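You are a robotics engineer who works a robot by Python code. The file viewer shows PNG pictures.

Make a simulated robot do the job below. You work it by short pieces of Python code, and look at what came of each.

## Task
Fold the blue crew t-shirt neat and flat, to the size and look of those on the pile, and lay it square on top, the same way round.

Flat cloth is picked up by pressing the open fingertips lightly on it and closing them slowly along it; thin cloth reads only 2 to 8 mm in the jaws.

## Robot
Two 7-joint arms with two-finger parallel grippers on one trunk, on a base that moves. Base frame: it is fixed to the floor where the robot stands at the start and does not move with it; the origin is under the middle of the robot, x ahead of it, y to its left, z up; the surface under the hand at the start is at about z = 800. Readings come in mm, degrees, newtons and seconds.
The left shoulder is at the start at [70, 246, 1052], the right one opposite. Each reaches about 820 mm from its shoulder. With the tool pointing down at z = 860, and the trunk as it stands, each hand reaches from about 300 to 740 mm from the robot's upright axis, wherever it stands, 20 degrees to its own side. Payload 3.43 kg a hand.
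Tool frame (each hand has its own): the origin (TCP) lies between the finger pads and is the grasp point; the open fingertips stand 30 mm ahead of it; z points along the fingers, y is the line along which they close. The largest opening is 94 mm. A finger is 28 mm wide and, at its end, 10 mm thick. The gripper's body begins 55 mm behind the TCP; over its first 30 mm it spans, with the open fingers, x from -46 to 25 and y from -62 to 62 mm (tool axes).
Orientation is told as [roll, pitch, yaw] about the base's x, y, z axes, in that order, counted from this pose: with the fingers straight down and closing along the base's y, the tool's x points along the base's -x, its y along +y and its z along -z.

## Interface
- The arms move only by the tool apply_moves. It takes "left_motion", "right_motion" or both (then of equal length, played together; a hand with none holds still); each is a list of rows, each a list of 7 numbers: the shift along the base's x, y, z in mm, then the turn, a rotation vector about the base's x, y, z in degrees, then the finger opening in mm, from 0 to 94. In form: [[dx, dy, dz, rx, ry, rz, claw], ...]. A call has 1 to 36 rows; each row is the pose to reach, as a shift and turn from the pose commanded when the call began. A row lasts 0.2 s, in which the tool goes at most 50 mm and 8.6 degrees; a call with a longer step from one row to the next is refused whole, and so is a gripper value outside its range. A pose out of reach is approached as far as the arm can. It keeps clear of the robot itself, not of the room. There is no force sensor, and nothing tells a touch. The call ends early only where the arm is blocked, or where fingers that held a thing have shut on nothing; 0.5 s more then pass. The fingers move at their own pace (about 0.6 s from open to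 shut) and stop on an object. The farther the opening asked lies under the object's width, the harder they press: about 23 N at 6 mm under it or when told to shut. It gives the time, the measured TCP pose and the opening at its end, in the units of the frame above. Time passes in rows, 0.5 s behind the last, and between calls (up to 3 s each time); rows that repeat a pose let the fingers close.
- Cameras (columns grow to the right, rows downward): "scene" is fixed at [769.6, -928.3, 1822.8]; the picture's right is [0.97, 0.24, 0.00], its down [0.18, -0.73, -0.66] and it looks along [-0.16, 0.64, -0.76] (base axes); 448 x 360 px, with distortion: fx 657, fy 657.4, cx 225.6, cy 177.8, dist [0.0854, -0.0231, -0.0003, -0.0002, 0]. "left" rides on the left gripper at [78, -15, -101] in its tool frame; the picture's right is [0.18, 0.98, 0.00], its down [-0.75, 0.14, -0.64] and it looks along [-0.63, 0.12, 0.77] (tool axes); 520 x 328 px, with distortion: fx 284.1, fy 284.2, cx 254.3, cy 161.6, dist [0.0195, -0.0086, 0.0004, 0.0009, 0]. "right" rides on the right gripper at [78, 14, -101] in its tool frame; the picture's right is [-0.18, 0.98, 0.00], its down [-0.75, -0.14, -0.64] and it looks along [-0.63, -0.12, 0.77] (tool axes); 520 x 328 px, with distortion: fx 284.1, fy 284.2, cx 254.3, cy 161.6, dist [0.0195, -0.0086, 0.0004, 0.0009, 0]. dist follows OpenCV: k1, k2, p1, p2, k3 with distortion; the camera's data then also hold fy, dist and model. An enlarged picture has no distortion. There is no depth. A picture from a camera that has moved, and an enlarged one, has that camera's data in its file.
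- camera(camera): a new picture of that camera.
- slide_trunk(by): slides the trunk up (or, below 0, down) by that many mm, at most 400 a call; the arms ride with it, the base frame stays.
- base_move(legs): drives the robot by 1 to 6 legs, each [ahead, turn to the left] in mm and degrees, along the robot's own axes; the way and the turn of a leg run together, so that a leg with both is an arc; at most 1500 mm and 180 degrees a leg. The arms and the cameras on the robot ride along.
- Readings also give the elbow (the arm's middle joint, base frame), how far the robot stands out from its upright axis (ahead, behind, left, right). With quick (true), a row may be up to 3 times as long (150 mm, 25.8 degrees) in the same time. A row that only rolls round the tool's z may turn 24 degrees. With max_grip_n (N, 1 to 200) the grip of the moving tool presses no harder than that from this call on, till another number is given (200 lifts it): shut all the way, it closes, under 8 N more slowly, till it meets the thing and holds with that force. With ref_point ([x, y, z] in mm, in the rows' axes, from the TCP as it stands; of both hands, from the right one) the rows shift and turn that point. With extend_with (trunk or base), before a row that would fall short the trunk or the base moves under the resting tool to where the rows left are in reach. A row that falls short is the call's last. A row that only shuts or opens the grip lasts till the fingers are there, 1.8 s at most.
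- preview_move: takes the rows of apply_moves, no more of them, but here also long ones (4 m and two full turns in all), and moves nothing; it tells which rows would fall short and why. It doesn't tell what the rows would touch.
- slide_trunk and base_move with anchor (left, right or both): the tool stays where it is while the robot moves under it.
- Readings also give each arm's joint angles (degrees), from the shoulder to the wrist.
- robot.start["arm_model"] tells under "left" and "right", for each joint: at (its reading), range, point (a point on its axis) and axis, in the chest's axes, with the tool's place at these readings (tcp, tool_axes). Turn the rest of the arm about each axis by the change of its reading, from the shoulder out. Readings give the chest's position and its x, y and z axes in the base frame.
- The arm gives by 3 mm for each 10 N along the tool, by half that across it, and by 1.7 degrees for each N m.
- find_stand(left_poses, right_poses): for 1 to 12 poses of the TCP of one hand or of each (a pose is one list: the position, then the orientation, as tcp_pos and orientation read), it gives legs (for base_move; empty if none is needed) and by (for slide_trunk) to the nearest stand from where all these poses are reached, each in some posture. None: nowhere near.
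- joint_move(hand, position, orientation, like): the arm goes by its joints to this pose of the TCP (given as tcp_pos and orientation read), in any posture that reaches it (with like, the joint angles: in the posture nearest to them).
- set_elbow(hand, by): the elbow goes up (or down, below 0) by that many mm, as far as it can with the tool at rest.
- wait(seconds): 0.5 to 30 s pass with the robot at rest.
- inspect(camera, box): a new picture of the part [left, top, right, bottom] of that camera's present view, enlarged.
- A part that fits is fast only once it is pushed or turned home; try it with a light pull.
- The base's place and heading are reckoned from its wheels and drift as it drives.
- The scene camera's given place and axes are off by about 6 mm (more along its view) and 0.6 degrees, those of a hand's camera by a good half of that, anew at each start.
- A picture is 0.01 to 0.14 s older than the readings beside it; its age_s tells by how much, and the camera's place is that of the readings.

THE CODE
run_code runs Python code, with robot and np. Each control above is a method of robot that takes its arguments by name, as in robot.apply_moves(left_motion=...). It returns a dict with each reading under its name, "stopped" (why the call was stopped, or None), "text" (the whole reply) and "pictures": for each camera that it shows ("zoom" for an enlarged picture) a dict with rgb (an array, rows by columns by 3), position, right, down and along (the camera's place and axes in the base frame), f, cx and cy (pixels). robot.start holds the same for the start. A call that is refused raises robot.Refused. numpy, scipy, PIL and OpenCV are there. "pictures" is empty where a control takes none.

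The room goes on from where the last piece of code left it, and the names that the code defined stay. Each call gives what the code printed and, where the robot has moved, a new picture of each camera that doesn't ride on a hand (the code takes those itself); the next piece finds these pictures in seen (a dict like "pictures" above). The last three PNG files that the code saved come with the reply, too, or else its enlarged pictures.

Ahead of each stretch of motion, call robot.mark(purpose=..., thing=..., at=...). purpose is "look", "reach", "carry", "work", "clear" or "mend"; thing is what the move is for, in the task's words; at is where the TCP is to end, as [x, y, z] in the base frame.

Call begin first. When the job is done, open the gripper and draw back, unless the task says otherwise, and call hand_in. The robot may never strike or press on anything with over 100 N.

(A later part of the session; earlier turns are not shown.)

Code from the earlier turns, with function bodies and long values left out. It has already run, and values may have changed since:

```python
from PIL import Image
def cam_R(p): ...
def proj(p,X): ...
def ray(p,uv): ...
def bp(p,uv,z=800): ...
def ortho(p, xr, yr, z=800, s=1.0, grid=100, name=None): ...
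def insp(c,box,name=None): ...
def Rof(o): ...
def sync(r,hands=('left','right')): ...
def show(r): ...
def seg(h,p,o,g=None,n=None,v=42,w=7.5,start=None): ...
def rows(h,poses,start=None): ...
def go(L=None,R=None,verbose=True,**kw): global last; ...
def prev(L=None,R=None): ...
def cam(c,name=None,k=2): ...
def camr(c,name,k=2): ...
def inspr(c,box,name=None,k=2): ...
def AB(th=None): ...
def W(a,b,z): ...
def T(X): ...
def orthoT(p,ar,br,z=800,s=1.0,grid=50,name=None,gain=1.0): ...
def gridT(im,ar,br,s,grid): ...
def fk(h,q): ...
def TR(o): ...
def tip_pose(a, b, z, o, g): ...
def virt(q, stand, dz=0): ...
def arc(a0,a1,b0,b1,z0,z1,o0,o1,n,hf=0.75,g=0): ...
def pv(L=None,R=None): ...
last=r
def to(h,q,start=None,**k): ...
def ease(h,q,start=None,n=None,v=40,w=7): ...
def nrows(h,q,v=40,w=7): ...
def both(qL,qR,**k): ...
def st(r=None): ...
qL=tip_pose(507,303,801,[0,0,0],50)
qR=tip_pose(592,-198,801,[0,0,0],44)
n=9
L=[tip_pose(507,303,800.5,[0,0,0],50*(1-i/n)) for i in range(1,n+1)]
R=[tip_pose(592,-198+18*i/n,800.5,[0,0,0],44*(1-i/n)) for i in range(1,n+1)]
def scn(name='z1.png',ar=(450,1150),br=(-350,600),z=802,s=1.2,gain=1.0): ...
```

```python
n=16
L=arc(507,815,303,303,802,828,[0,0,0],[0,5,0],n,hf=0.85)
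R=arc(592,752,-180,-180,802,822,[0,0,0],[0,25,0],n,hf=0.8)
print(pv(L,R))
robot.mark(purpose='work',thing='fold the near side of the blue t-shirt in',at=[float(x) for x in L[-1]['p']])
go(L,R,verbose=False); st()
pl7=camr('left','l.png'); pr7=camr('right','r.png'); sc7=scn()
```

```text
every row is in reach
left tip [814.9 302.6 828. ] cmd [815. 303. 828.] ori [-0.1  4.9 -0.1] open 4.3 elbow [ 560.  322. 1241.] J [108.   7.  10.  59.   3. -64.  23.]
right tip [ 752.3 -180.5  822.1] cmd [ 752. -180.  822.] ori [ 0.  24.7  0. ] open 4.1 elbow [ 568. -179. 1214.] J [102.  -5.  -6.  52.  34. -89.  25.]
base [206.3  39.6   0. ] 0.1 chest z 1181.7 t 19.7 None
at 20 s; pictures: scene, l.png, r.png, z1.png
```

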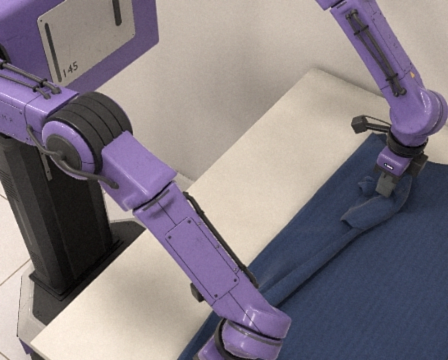

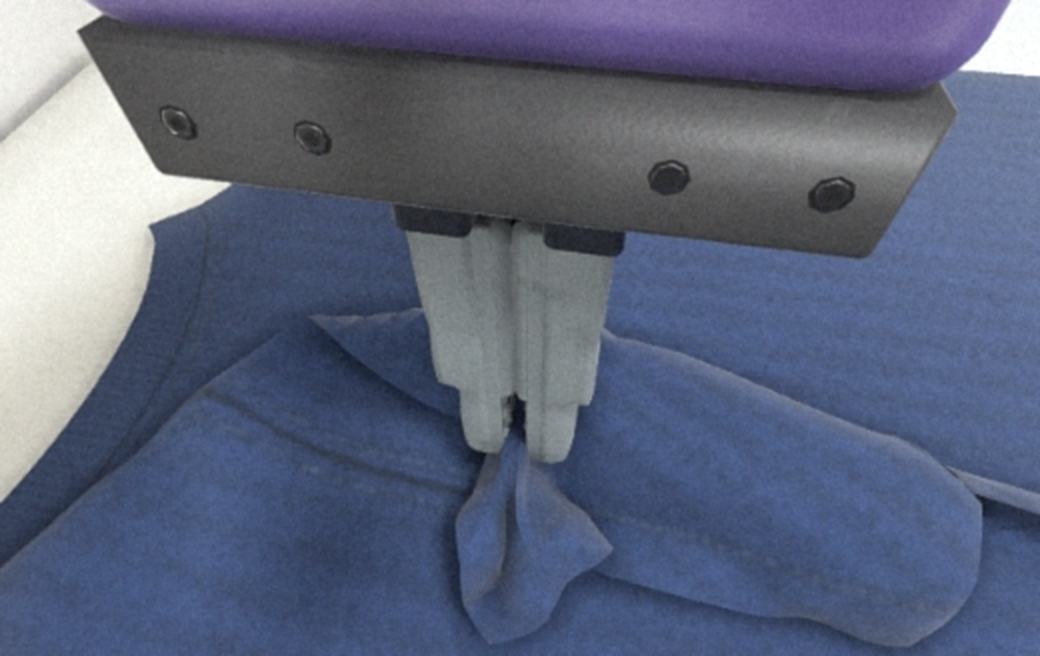

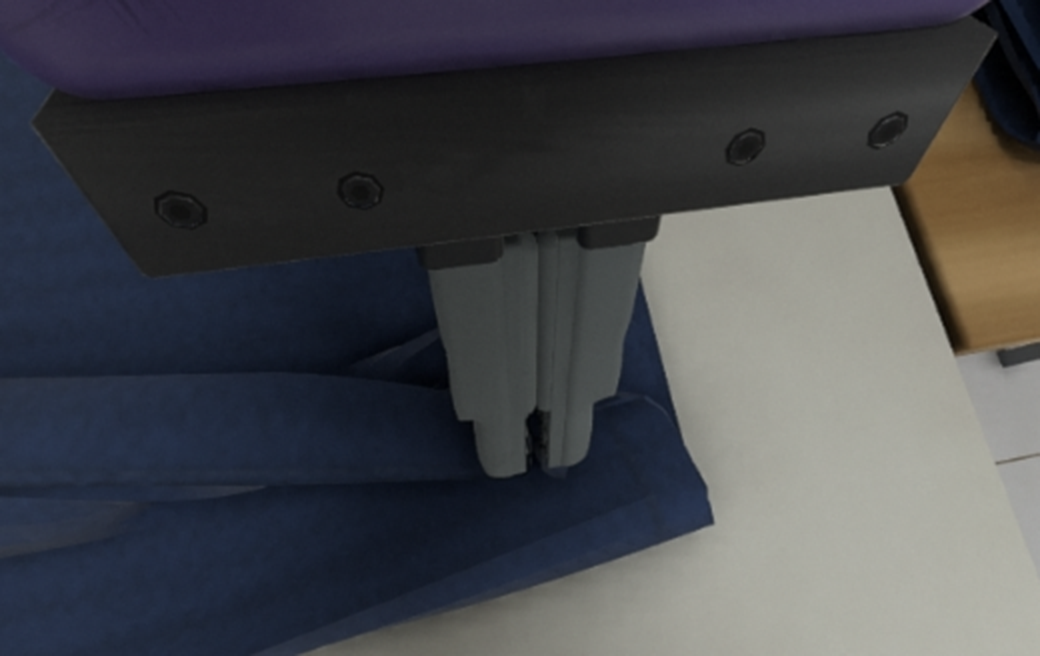

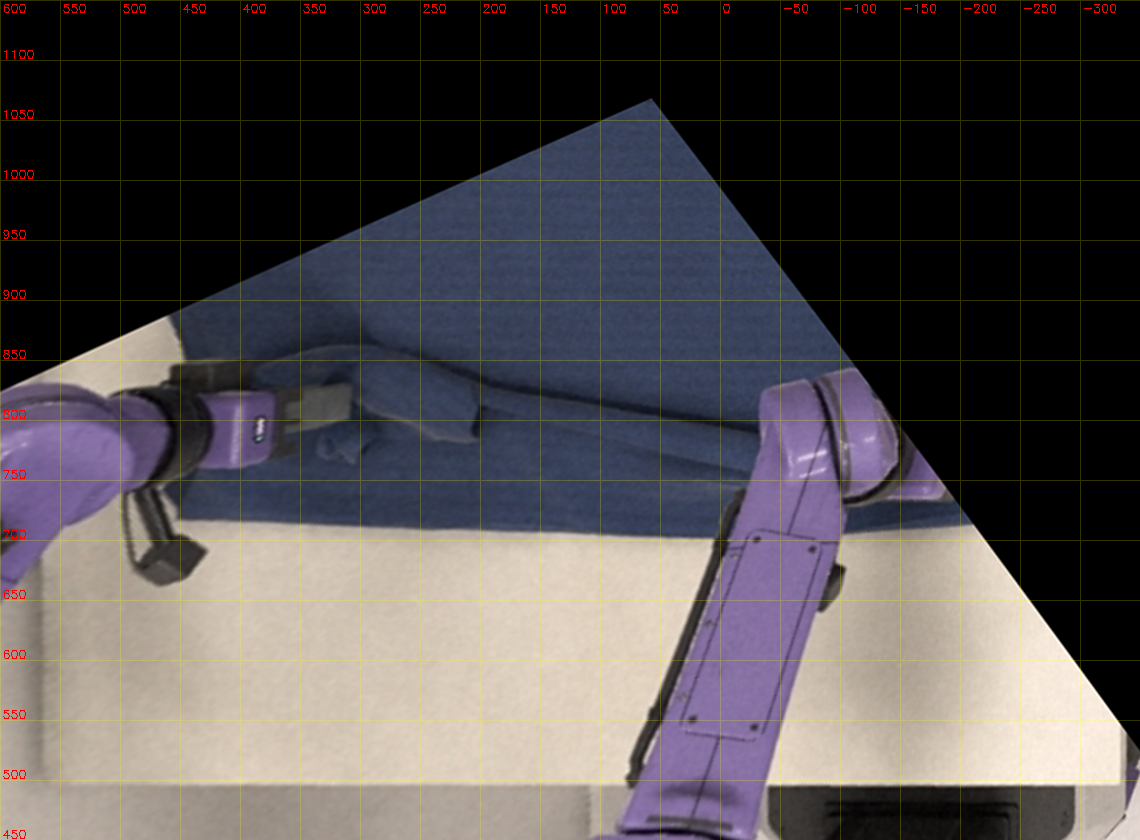

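```python
n=14
L=arc(815,580,303,303,828,805,[0,5,0],[0,0,0],n,hf=1.05)
R=arc(752,590,-180,-180,822,804,[0,25,0],[0,0,0],n,hf=0.8)
m=7
L+=[tip_pose(580,303,803,[0,0,0],8+42*i/(m-1)) for i in range(m)]
R+=[tip_pose(590,-180-18*i/(m-1),803,[0,0,0],8+36*i/(m-1)) for i in range(m)]
L+=[tip_pose(578,303,830,[0,0,0],50),tip_pose(570,303,865,[0,0,7],50)]
R+=[tip_pose(590,-198,830,[0,0,0],44),tip_pose(592,-200,865,[0,0,7],44)]
print(pv(L,R))
robot.mark(purpose='mend',thing='lay the near side of the blue t-shirt back to regrip it',at=[float(x) for x in L[-1]['p']])
go(L,R,verbose=False); st()
pl8=camr('left','l.png'); pr8=camr('right','r.png'); sc8=scn()
```

```text
every row is in reach
left tip [569.9 302.3 865.3] cmd [570. 303. 865.] ori [-0.   0.1  7.1] open 49.6 elbow [ 463.  316. 1404.] J [146.   5.  -1. 132. -12. -16.  23.]
right tip [ 591.4 -200.6  864.6] cmd [ 592. -200.  865.] ori [0.1 0.1 7. ] open 43.8 elbow [ 473. -182. 1399.] J [144.  -4.  -1. 129.  20. -18. -15.]
base [206.2  39.5   0. ] 0.1 chest z 1181.5 t 24.9 None
at 25 s; pictures: scene, l.png, r.png, z1.png
```

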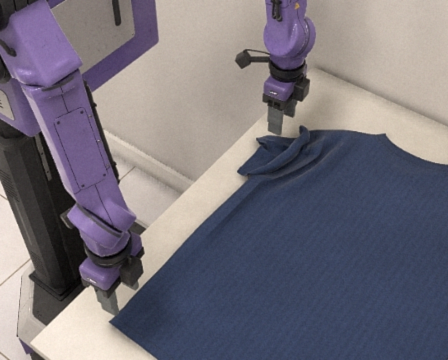

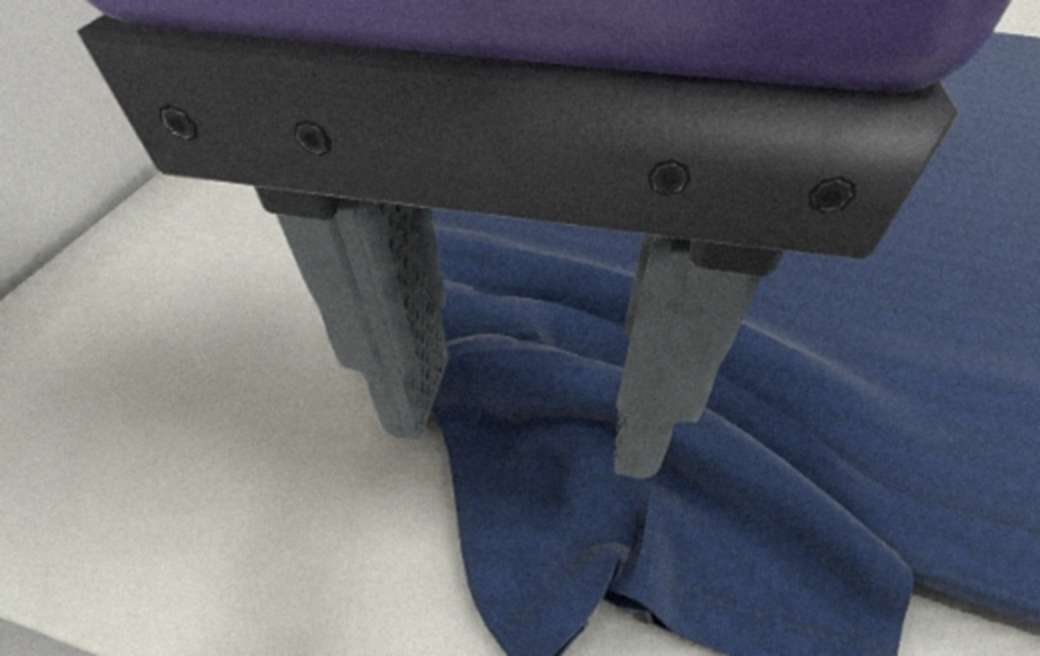

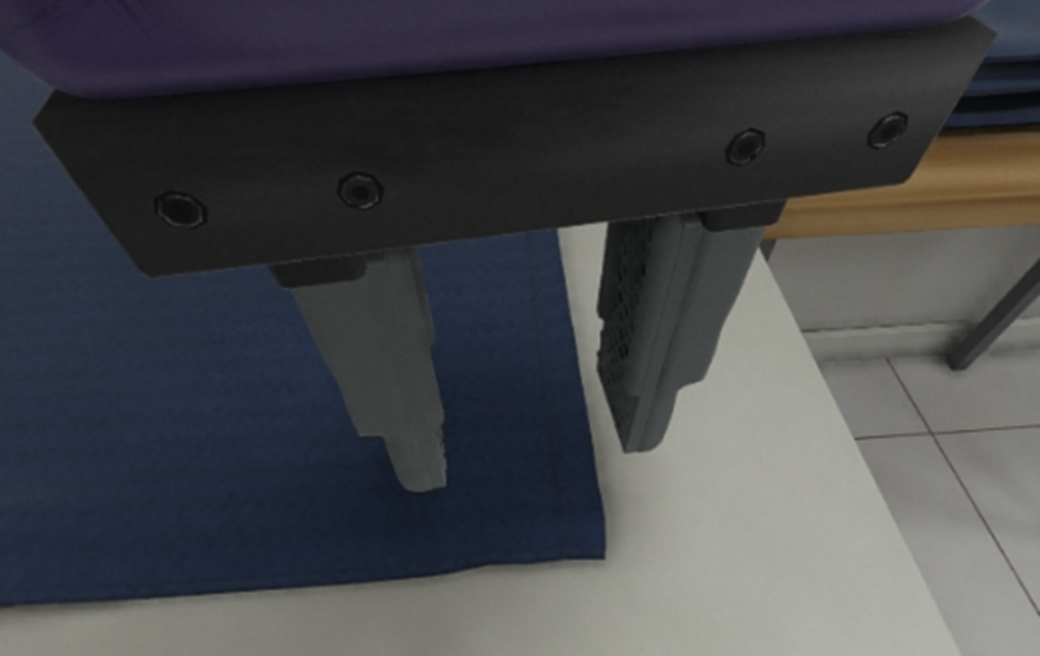

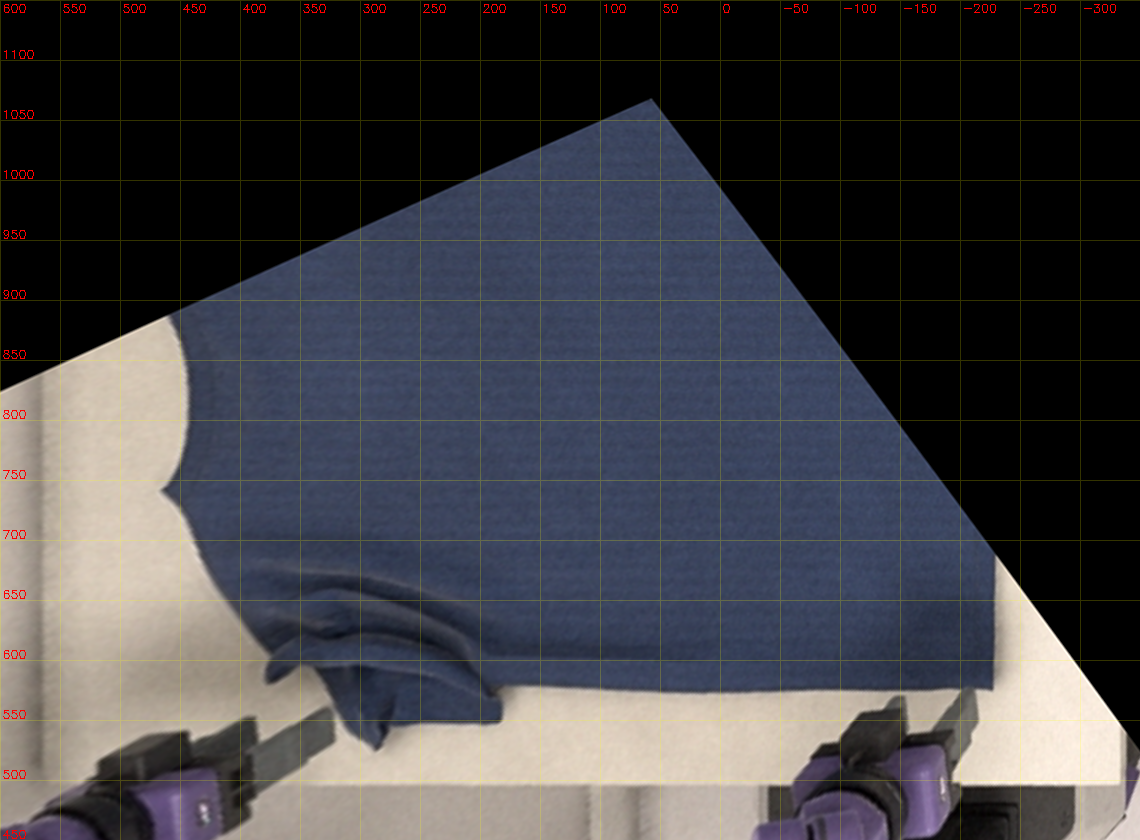

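```python
i1=orthoT(pl8,(480,700),(150,450),z=803,s=2,grid=25,gain=1.3);i2=orthoT(pr8,(520,740),(-350,-50),z=802,s=2,grid=25,gain=1.3)
Image.fromarray(np.hstack([i1,i2])).save('z1.png')
zs=insp('scene',[225,115,335,190]); Image.fromarray(zs['rgb']).resize((896,716),Image.LANCZOS).save('z2.png')
for yl,yr in ((90,90),(90,-90),(-90,90),(-90,-90)):
    L=[tip_pose(545,290,840,[0,0,yl],40),tip_pose(545,290,801,[0,0,yl],40)]+arc(562,875,290,295,802,812,[0,0,yl],[0,0,yl],8)
    R=[tip_pose(595,-214,840,[0,0,yr],40),tip_pose(595,-214,801,[0,0,yr],40)]+arc(613,757,-214,-214,802,812,[0,0,yr],[0,0,yr],8)
    print(yl,yr,pv(L,R))
```

```text
90 90 every row is in reach
90 -90 every row is in reach
-90 90 every row is in reach
-90 -90 every row is in reach
at 25 s; pictures: scene, z1.png, z2.png
```

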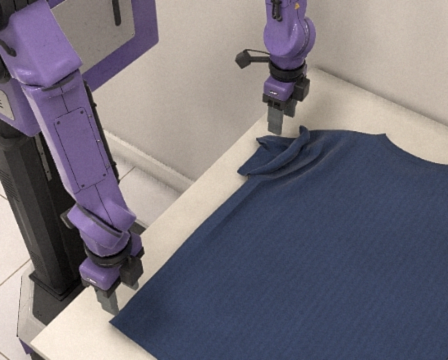

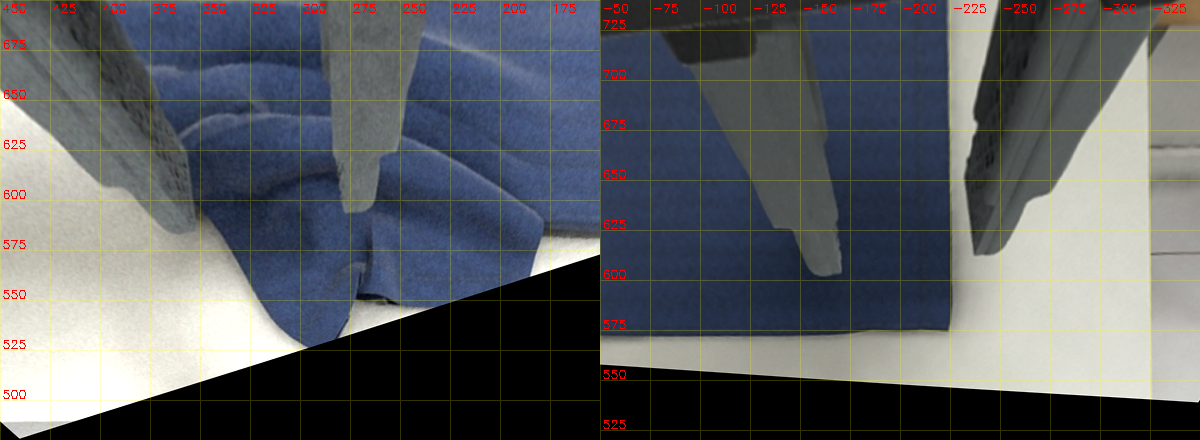

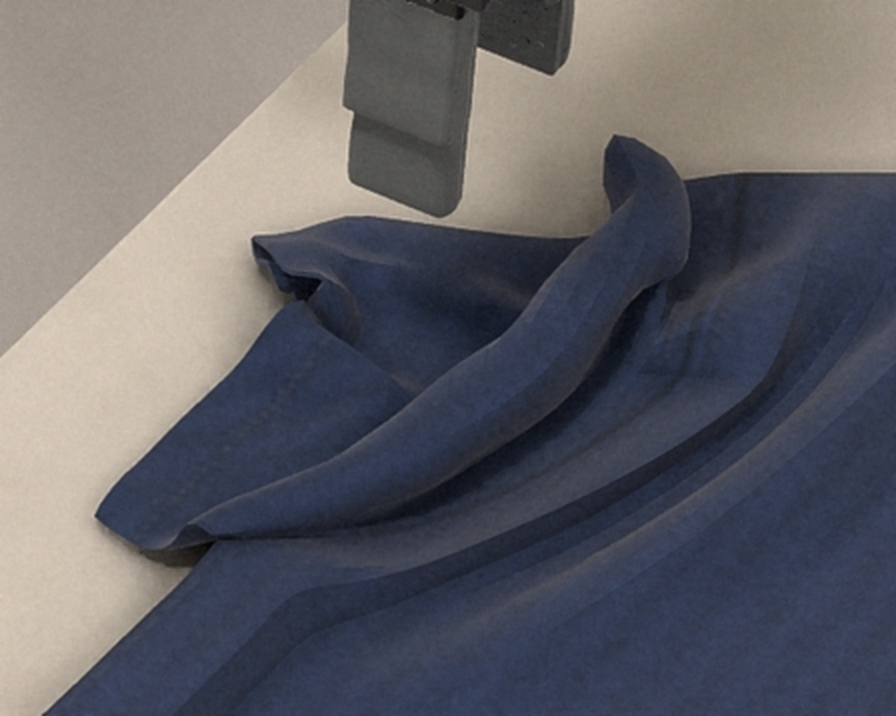

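```python
qL=tip_pose(551,297,822,[0,0,90],34); qR=tip_pose(599,-210,822,[0,0,90],36)
L,R=both(qL,qR,w=7.2)
L+=[tip_pose(551,297,808,[0,0,90],34),tip_pose(551,297,800.7,[0,0,90],34)]
R+=[tip_pose(599,-210,808,[0,0,90],36),tip_pose(599,-210,800.7,[0,0,90],36)]
print(len(L),pv(L,R))
robot.mark(purpose='reach',thing='near sleeve tip and near hem corner of the blue t-shirt',at=[float(x) for x in L[-1]['p']])
go(L,R,verbose=False); st()
pl9=camr('left','l.png'); pr9=camr('right','r.png')
```

```text
14 every row is in reach
left tip [550.8 297.  802.5] cmd [551.  297.  800.7] ori [-0.1  0.2 90.1] open 33.6 elbow [ 510.  293. 1356.] J [132.   0.  -1. 130.  26.  -2.  63.]
right tip [ 598.5 -210.3  802.5] cmd [ 599.  -210.   800.7] ori [-0.2  0.  90. ] open 34.8 elbow [ 518. -230. 1348.] J [131.   6.   1. 122. -24. -11. -64.]
base [206.3  39.6   0. ] 0.1 chest z 1181.7 t 28.5 None
at 29 s; pictures: scene, l.png, r.png
```

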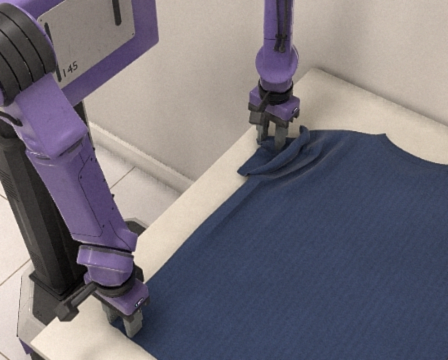

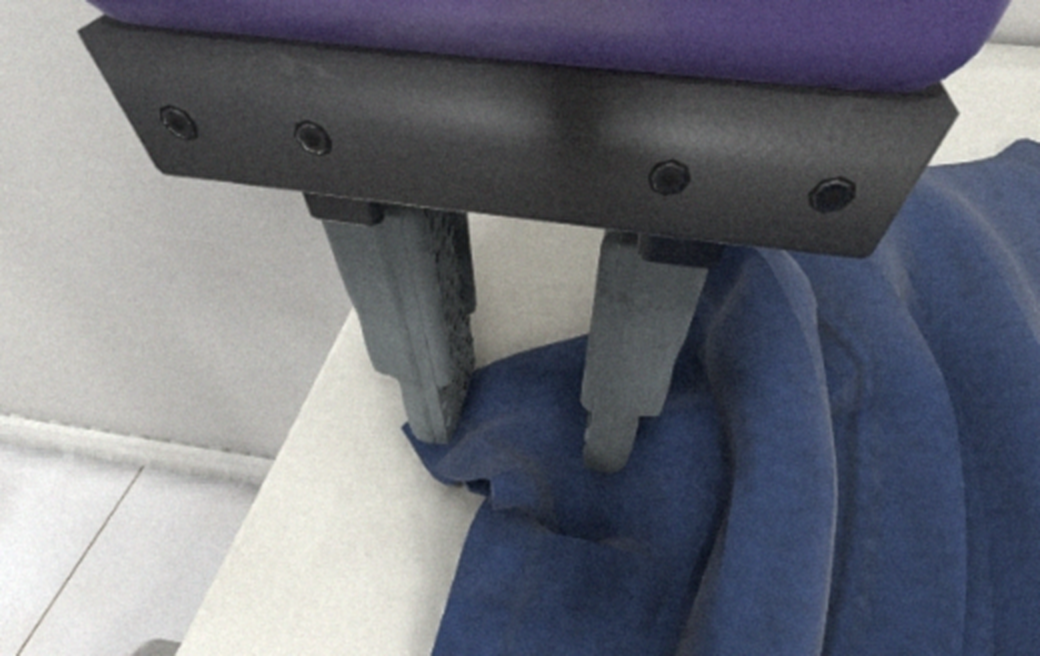

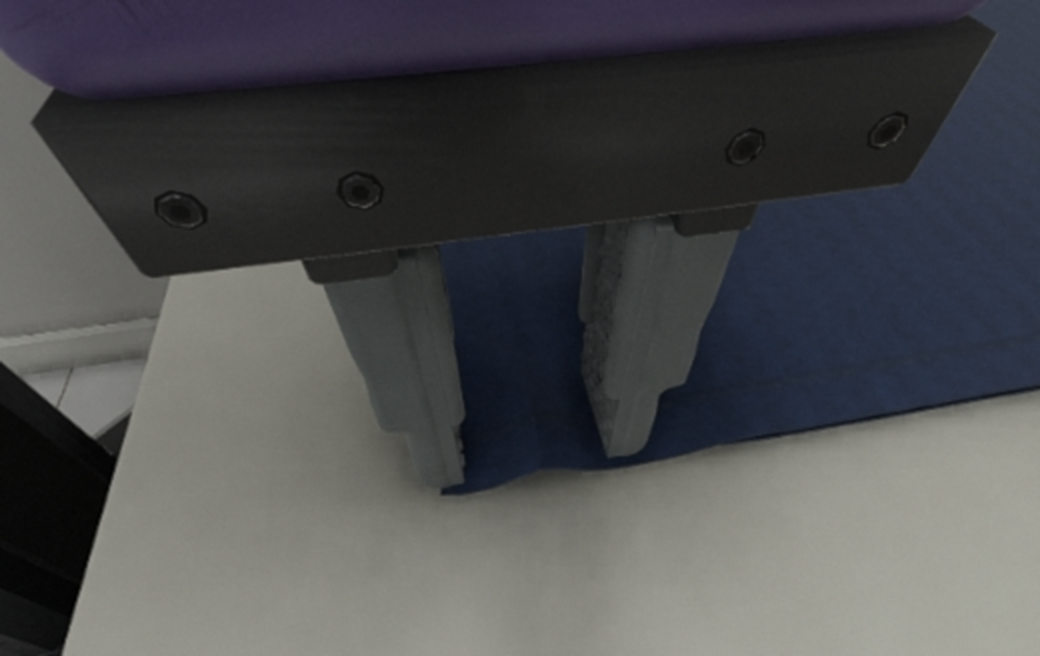

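```python
n=7
L=[tip_pose(551+15*i/n,297,800.7,[0,0,90],34*(1-i/n)) for i in range(1,n+1)]
R=[tip_pose(599+15*i/n,-210,800.7,[0,0,90],35*(1-i/n)) for i in range(1,n+1)]
robot.mark(purpose='work',thing='pinch and fold the near side of the blue t-shirt in',at=[float(x) for x in W(850,300,845)])
go(L+L[-1:],R+R[-1:],verbose=False); st()
pl10=camr('left','l0.png'); pr10=camr('right','r0.png')
ok=last['left_opening']>1.5 and last['right_opening']>1.5
if ok:
    n=16
    LA=arc(566,850,297,300,802,815,[0,0,90],[0,0,90],n,hf=1.15)
    RA=arc(614,740,-210,-210,802,812,[0,0,90],[0,0,90],n,hf=0.85)
    print(pv(LA,RA))
    go(LA[:8],RA[:8],verbose=False); st()
    pl11=camr('left','l.png'); pr11=camr('right','r.png'); sc11=scn()
```

```text
left tip [564.9 296.8 802.5] cmd [566.  297.  800.7] ori [-0.1  0.  90.2] open 3.5 elbow [ 512.  284. 1353.] J [132.  -1.  -2. 128.  28.  -6.  65.]
right tip [ 613.  -210.5  802.7] cmd [ 614.  -210.   800.7] ori [-0.1 -0.1 90.1] open 5.2 elbow [ 519. -236. 1344.] J [130.   7.   2. 119. -23. -14. -64.]
base [206.2  39.5   0. ] 0.1 chest z 1181.5 t 30.4 None
every row is in reach
left tip [707.8 298.8 972. ] cmd [708.  298.5 971.8] ori [ 0.   0.  90.2] open 3.5 elbow [ 455.  243. 1407.] J [147. -10.  -8. 104.  32. -53.  90.]
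right tip [ 676.1 -210.   860.9] cmd [ 677.  -210.   860.6] ori [-0.  -0.1 89.9] open 4.9 elbow [ 501. -252. 1365.] J [136.  10.   4. 110. -15. -32. -65.]
base [206.3  39.6   0. ] 0.1 chest z 1181.8 t 32.5 None
at 33 s; pictures: scene, l.png, r.png, z1.png
```

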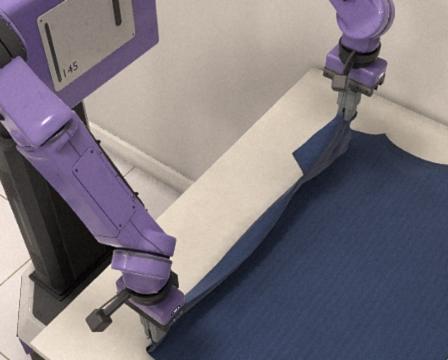

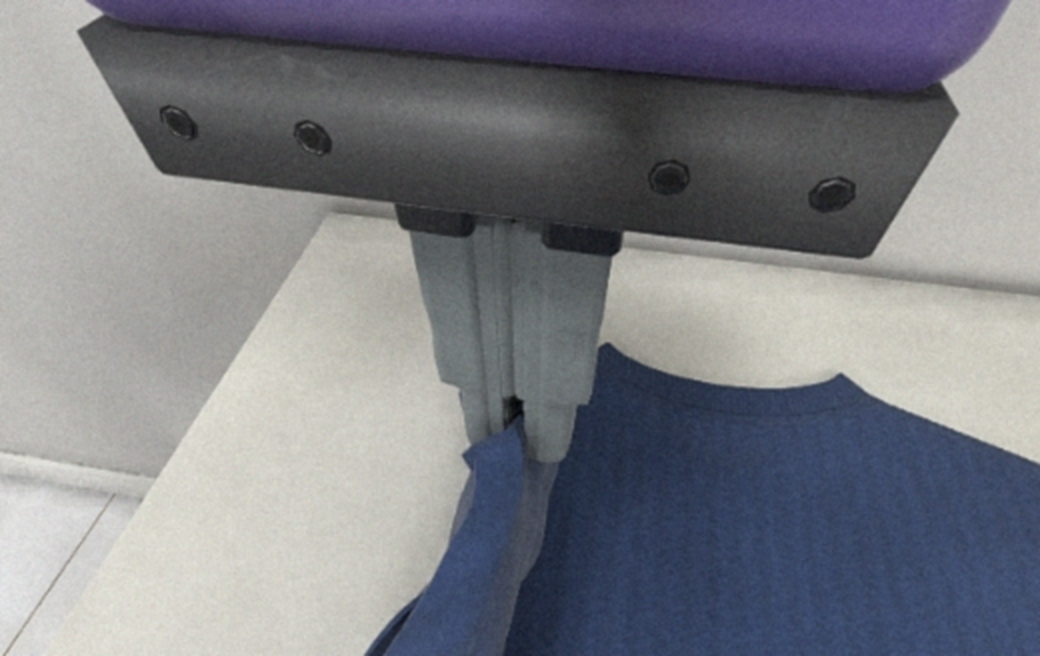

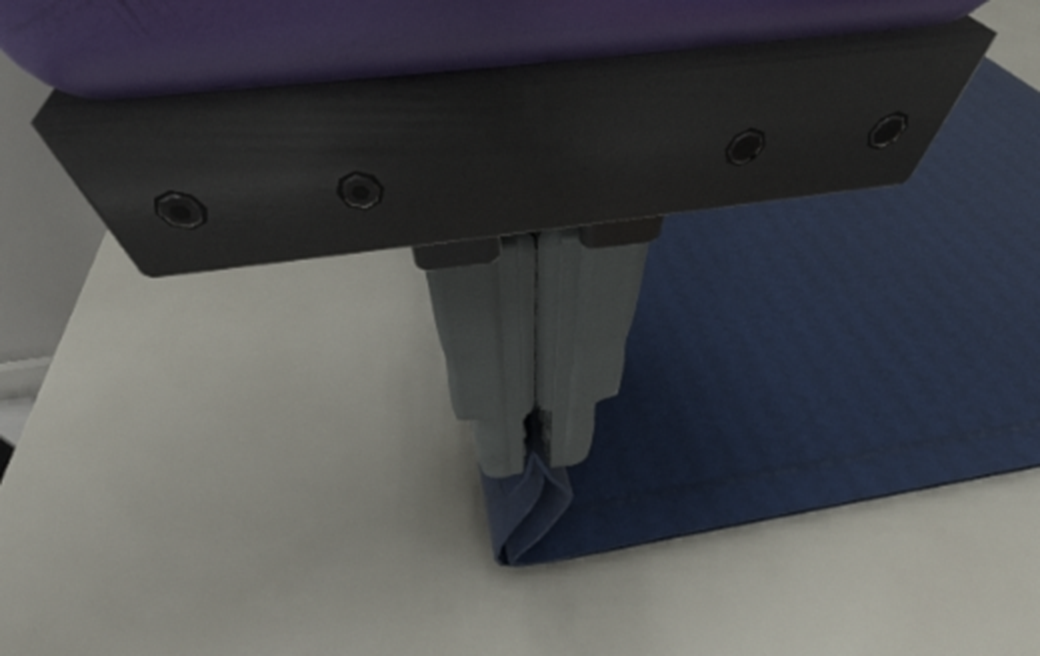

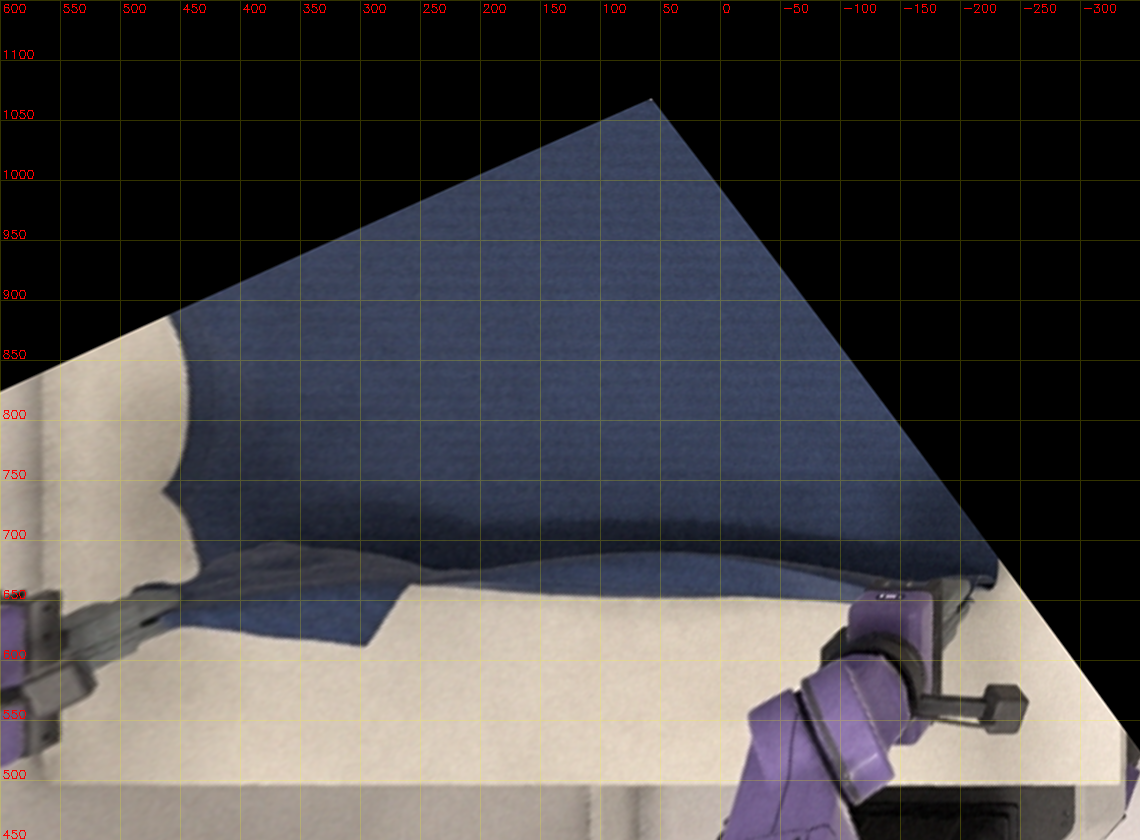

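```python
go(LA[8:],RA[8:],verbose=False); st()
pl12=camr('left','l.png'); pr12=camr('right','r.png'); sc12=scn()
```

```text
left tip [850.1 299.4 815.2] cmd [850. 300. 815.] ori [-0.1 -0.1 90.2] open 3.5 elbow [ 565.  273. 1212.] J [102.  -5. -11.  49.  32. -62. 100.]
right tip [ 739.3 -210.3  812.8] cmd [ 740. -210.  812.] ori [-0.1 -0.1 90. ] open 4.9 elbow [ 541. -251. 1301.] J [120.  11.   8.  90. -13. -37. -66.]
base [206.3  39.6   0. ] 0.1 chest z 1181.8 t 36.2 None
at 38 s; pictures: scene, l.png, r.png, z1.png
```

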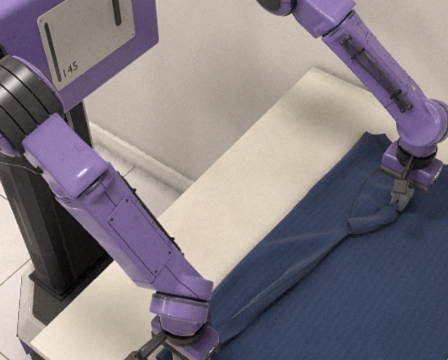

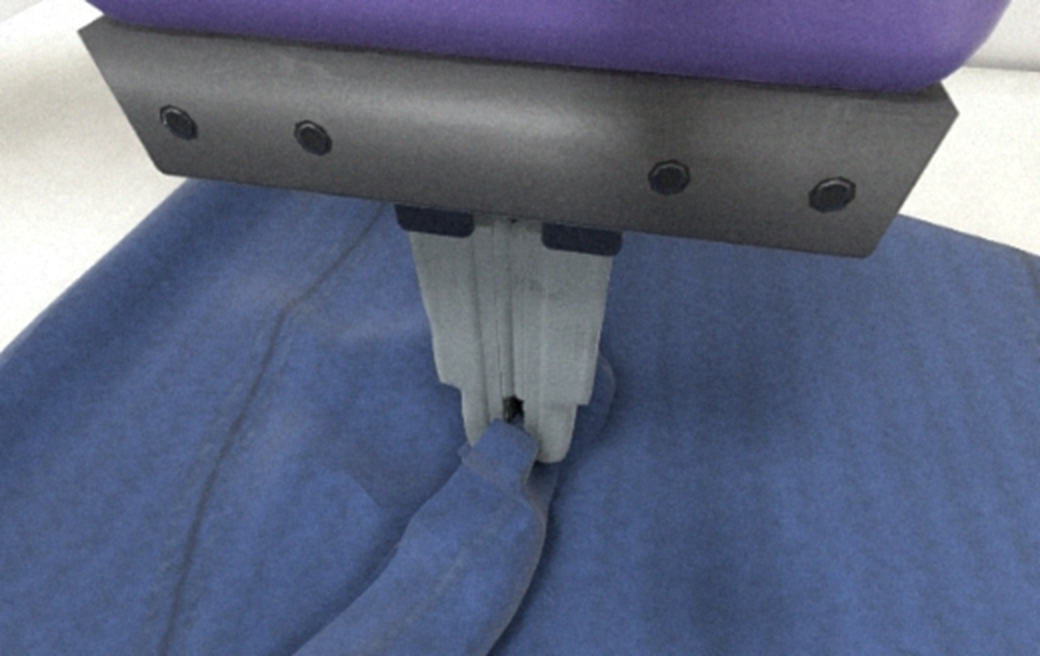

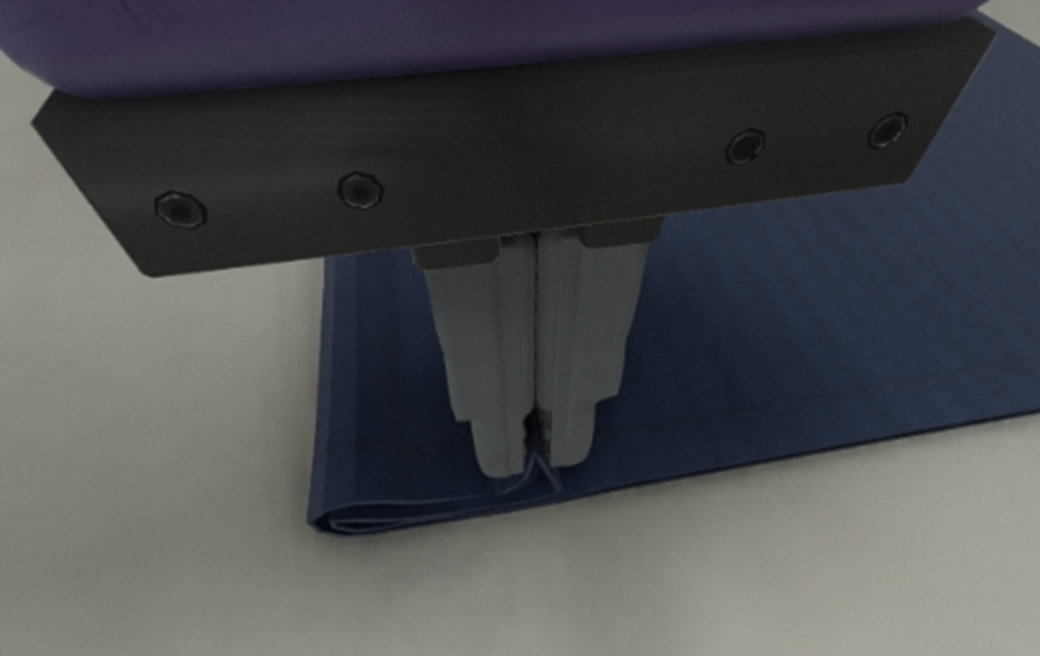

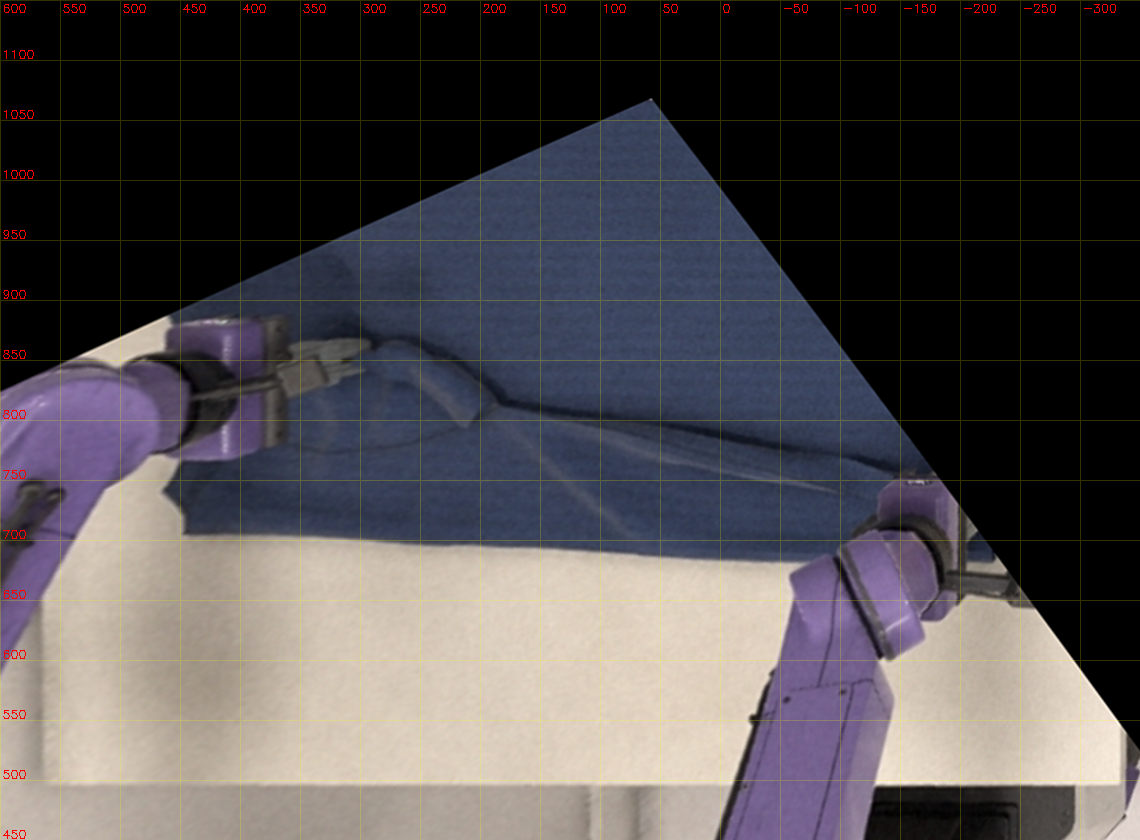

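```python
path=[(843,842),(826,874),(800,902),(768,922),(735,930),(708,928),(722,920),(745,906),(766,888),(783,866),(795,842),(800,824),(801,815)]
L=[tip_pose(a,302,z,[0,0,90],0) for a,z in path]
print(pv(L))
robot.mark(purpose='work',thing='set the near fold of the blue t-shirt to the width of the pile',at=[float(x) for x in L[-1]['p']])
go(L,None,verbose=False); st()
pl13=camr('left','l.png'); sc13=scn()
zs=insp('scene',[290,140,440,260]); Image.fromarray(zs['rgb']).resize((896,716),Image.LANCZOS).save('z2.png')
```

```text
every row is in reach
left tip [801.4 301.7 814.8] cmd [801. 302. 815.] ori [-0.1 -0.1 90.3] open 3.5 elbow [ 555.  263. 1261.] J [112.  -6. -10.  70.  30. -50.  92.]
right tip [ 739.4 -210.2  812.7] cmd [ 740. -210.  812.] ori [ 0.  -0.1 90. ] open 4.9 elbow [ 541. -251. 1301.] J [120.  11.   8.  90. -13. -37. -66.]
base [206.3  39.6   0. ] 0.1 chest z 1181.9 t 44.6 None
at 45 s; pictures: scene, l.png, z1.png, z2.png
```

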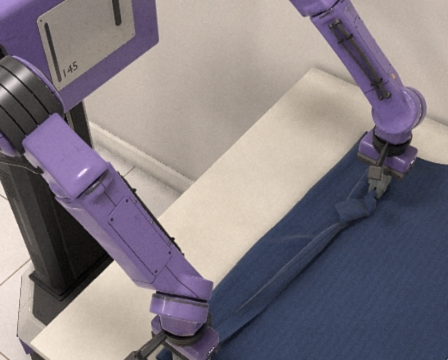

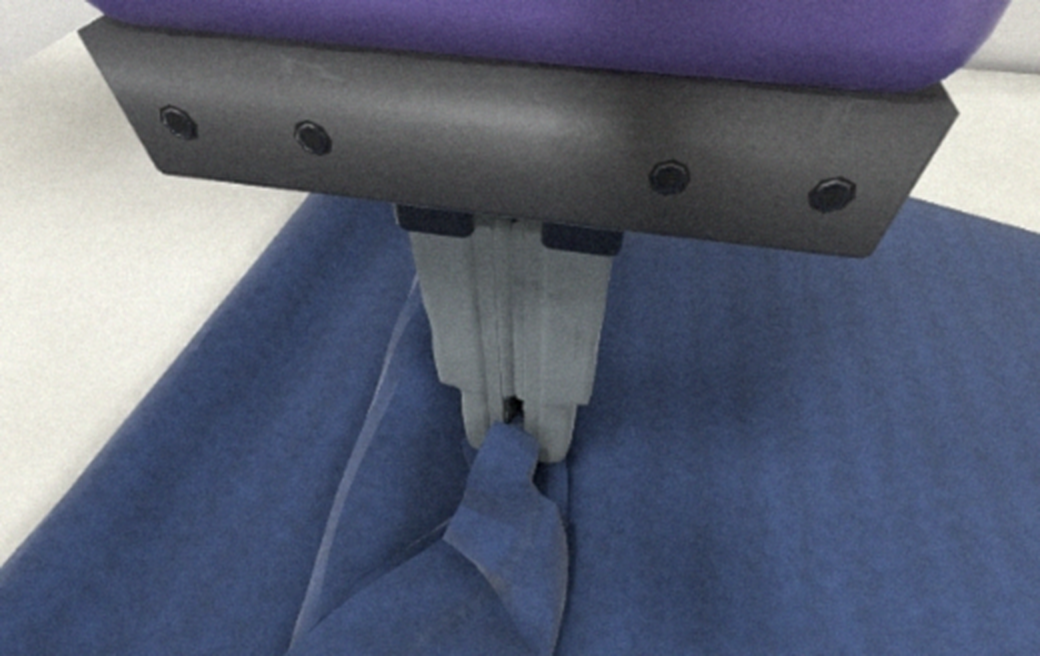

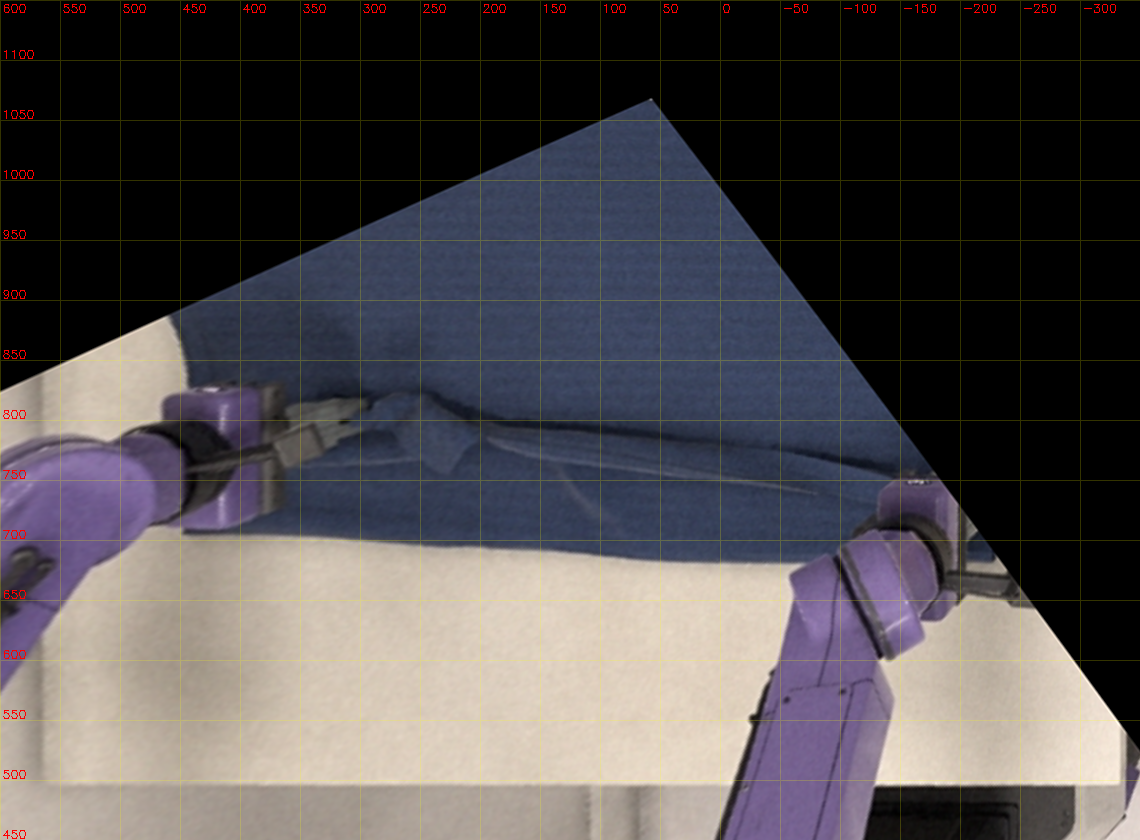

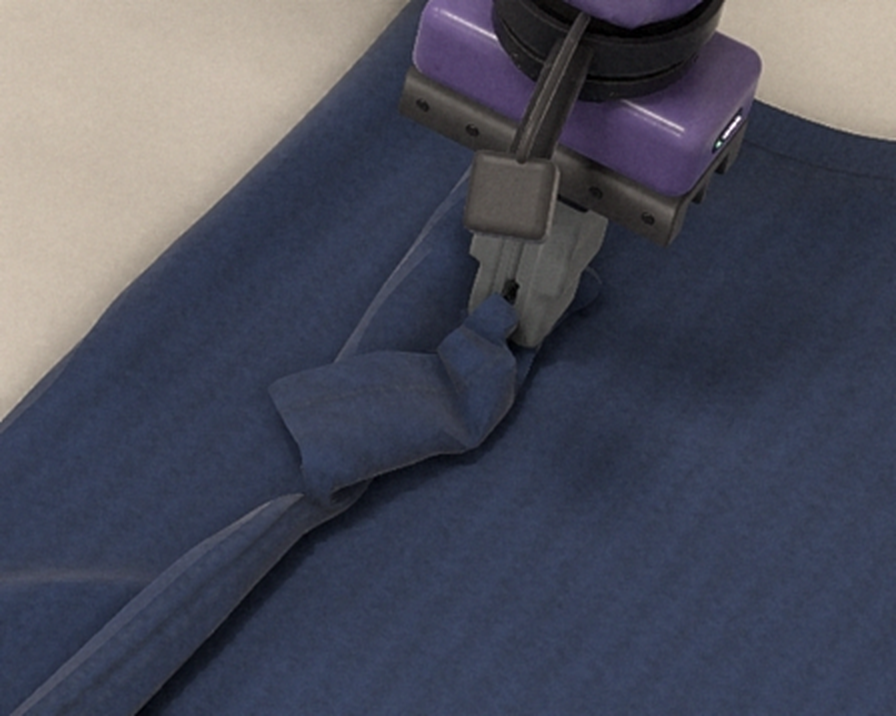

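```python
pl=[(796,845),(782,878),(762,912),(738,944),(712,972),(688,990),(670,994),(688,990),(712,967),(736,943),(760,919),(784,895),(806,873),(826,853),(842,837),(854,825),(860,818)]
pr=[(738,816),(732,824),(722,835),(710,847),(698,858),(686,868),(680,871),(685,869),(693,862),(701,854),(709,846),(717,838),(724,831),(730,825),(735,820),(739,816),(741,813)]
L=[tip_pose(a,302,z,[0,0,90],0) for a,z in pl]; R=[tip_pose(a,-210,z,[0,0,90],0) for a,z in pr]
print(pv(L,R))
robot.mark(purpose='mend',thing='lay the near fold of the blue t-shirt again at the right width',at=[float(x) for x in L[-1]['p']])
go(L,R,verbose=False); st()
pl14=camr('left','l.png'); sc14=scn()
zs=insp('scene',[290,140,440,260]); Image.fromarray(zs['rgb']).resize((896,716),Image.LANCZOS).save('z2.png')
```

```text
every row is in reach
left tip [859.9 302.3 817.4] cmd [860. 302. 818.] ori [-0.1 -0.1 90.2] open 3.5 elbow [ 567.  277. 1200.] J [ 99.  -4. -11.  44.  31. -66. 102.]
right tip [ 740.5 -210.   813.5] cmd [ 741. -210.  813.] ori [ 0.  -0.1 90. ] open 5.2 elbow [ 541. -251. 1301.] J [120.  11.   8.  90. -14. -38. -65.]
base [206.3  39.6   0. ] 0.1 chest z 1181.9 t 48.8 None
at 49 s; pictures: scene, l.png, z1.png, z2.png
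```

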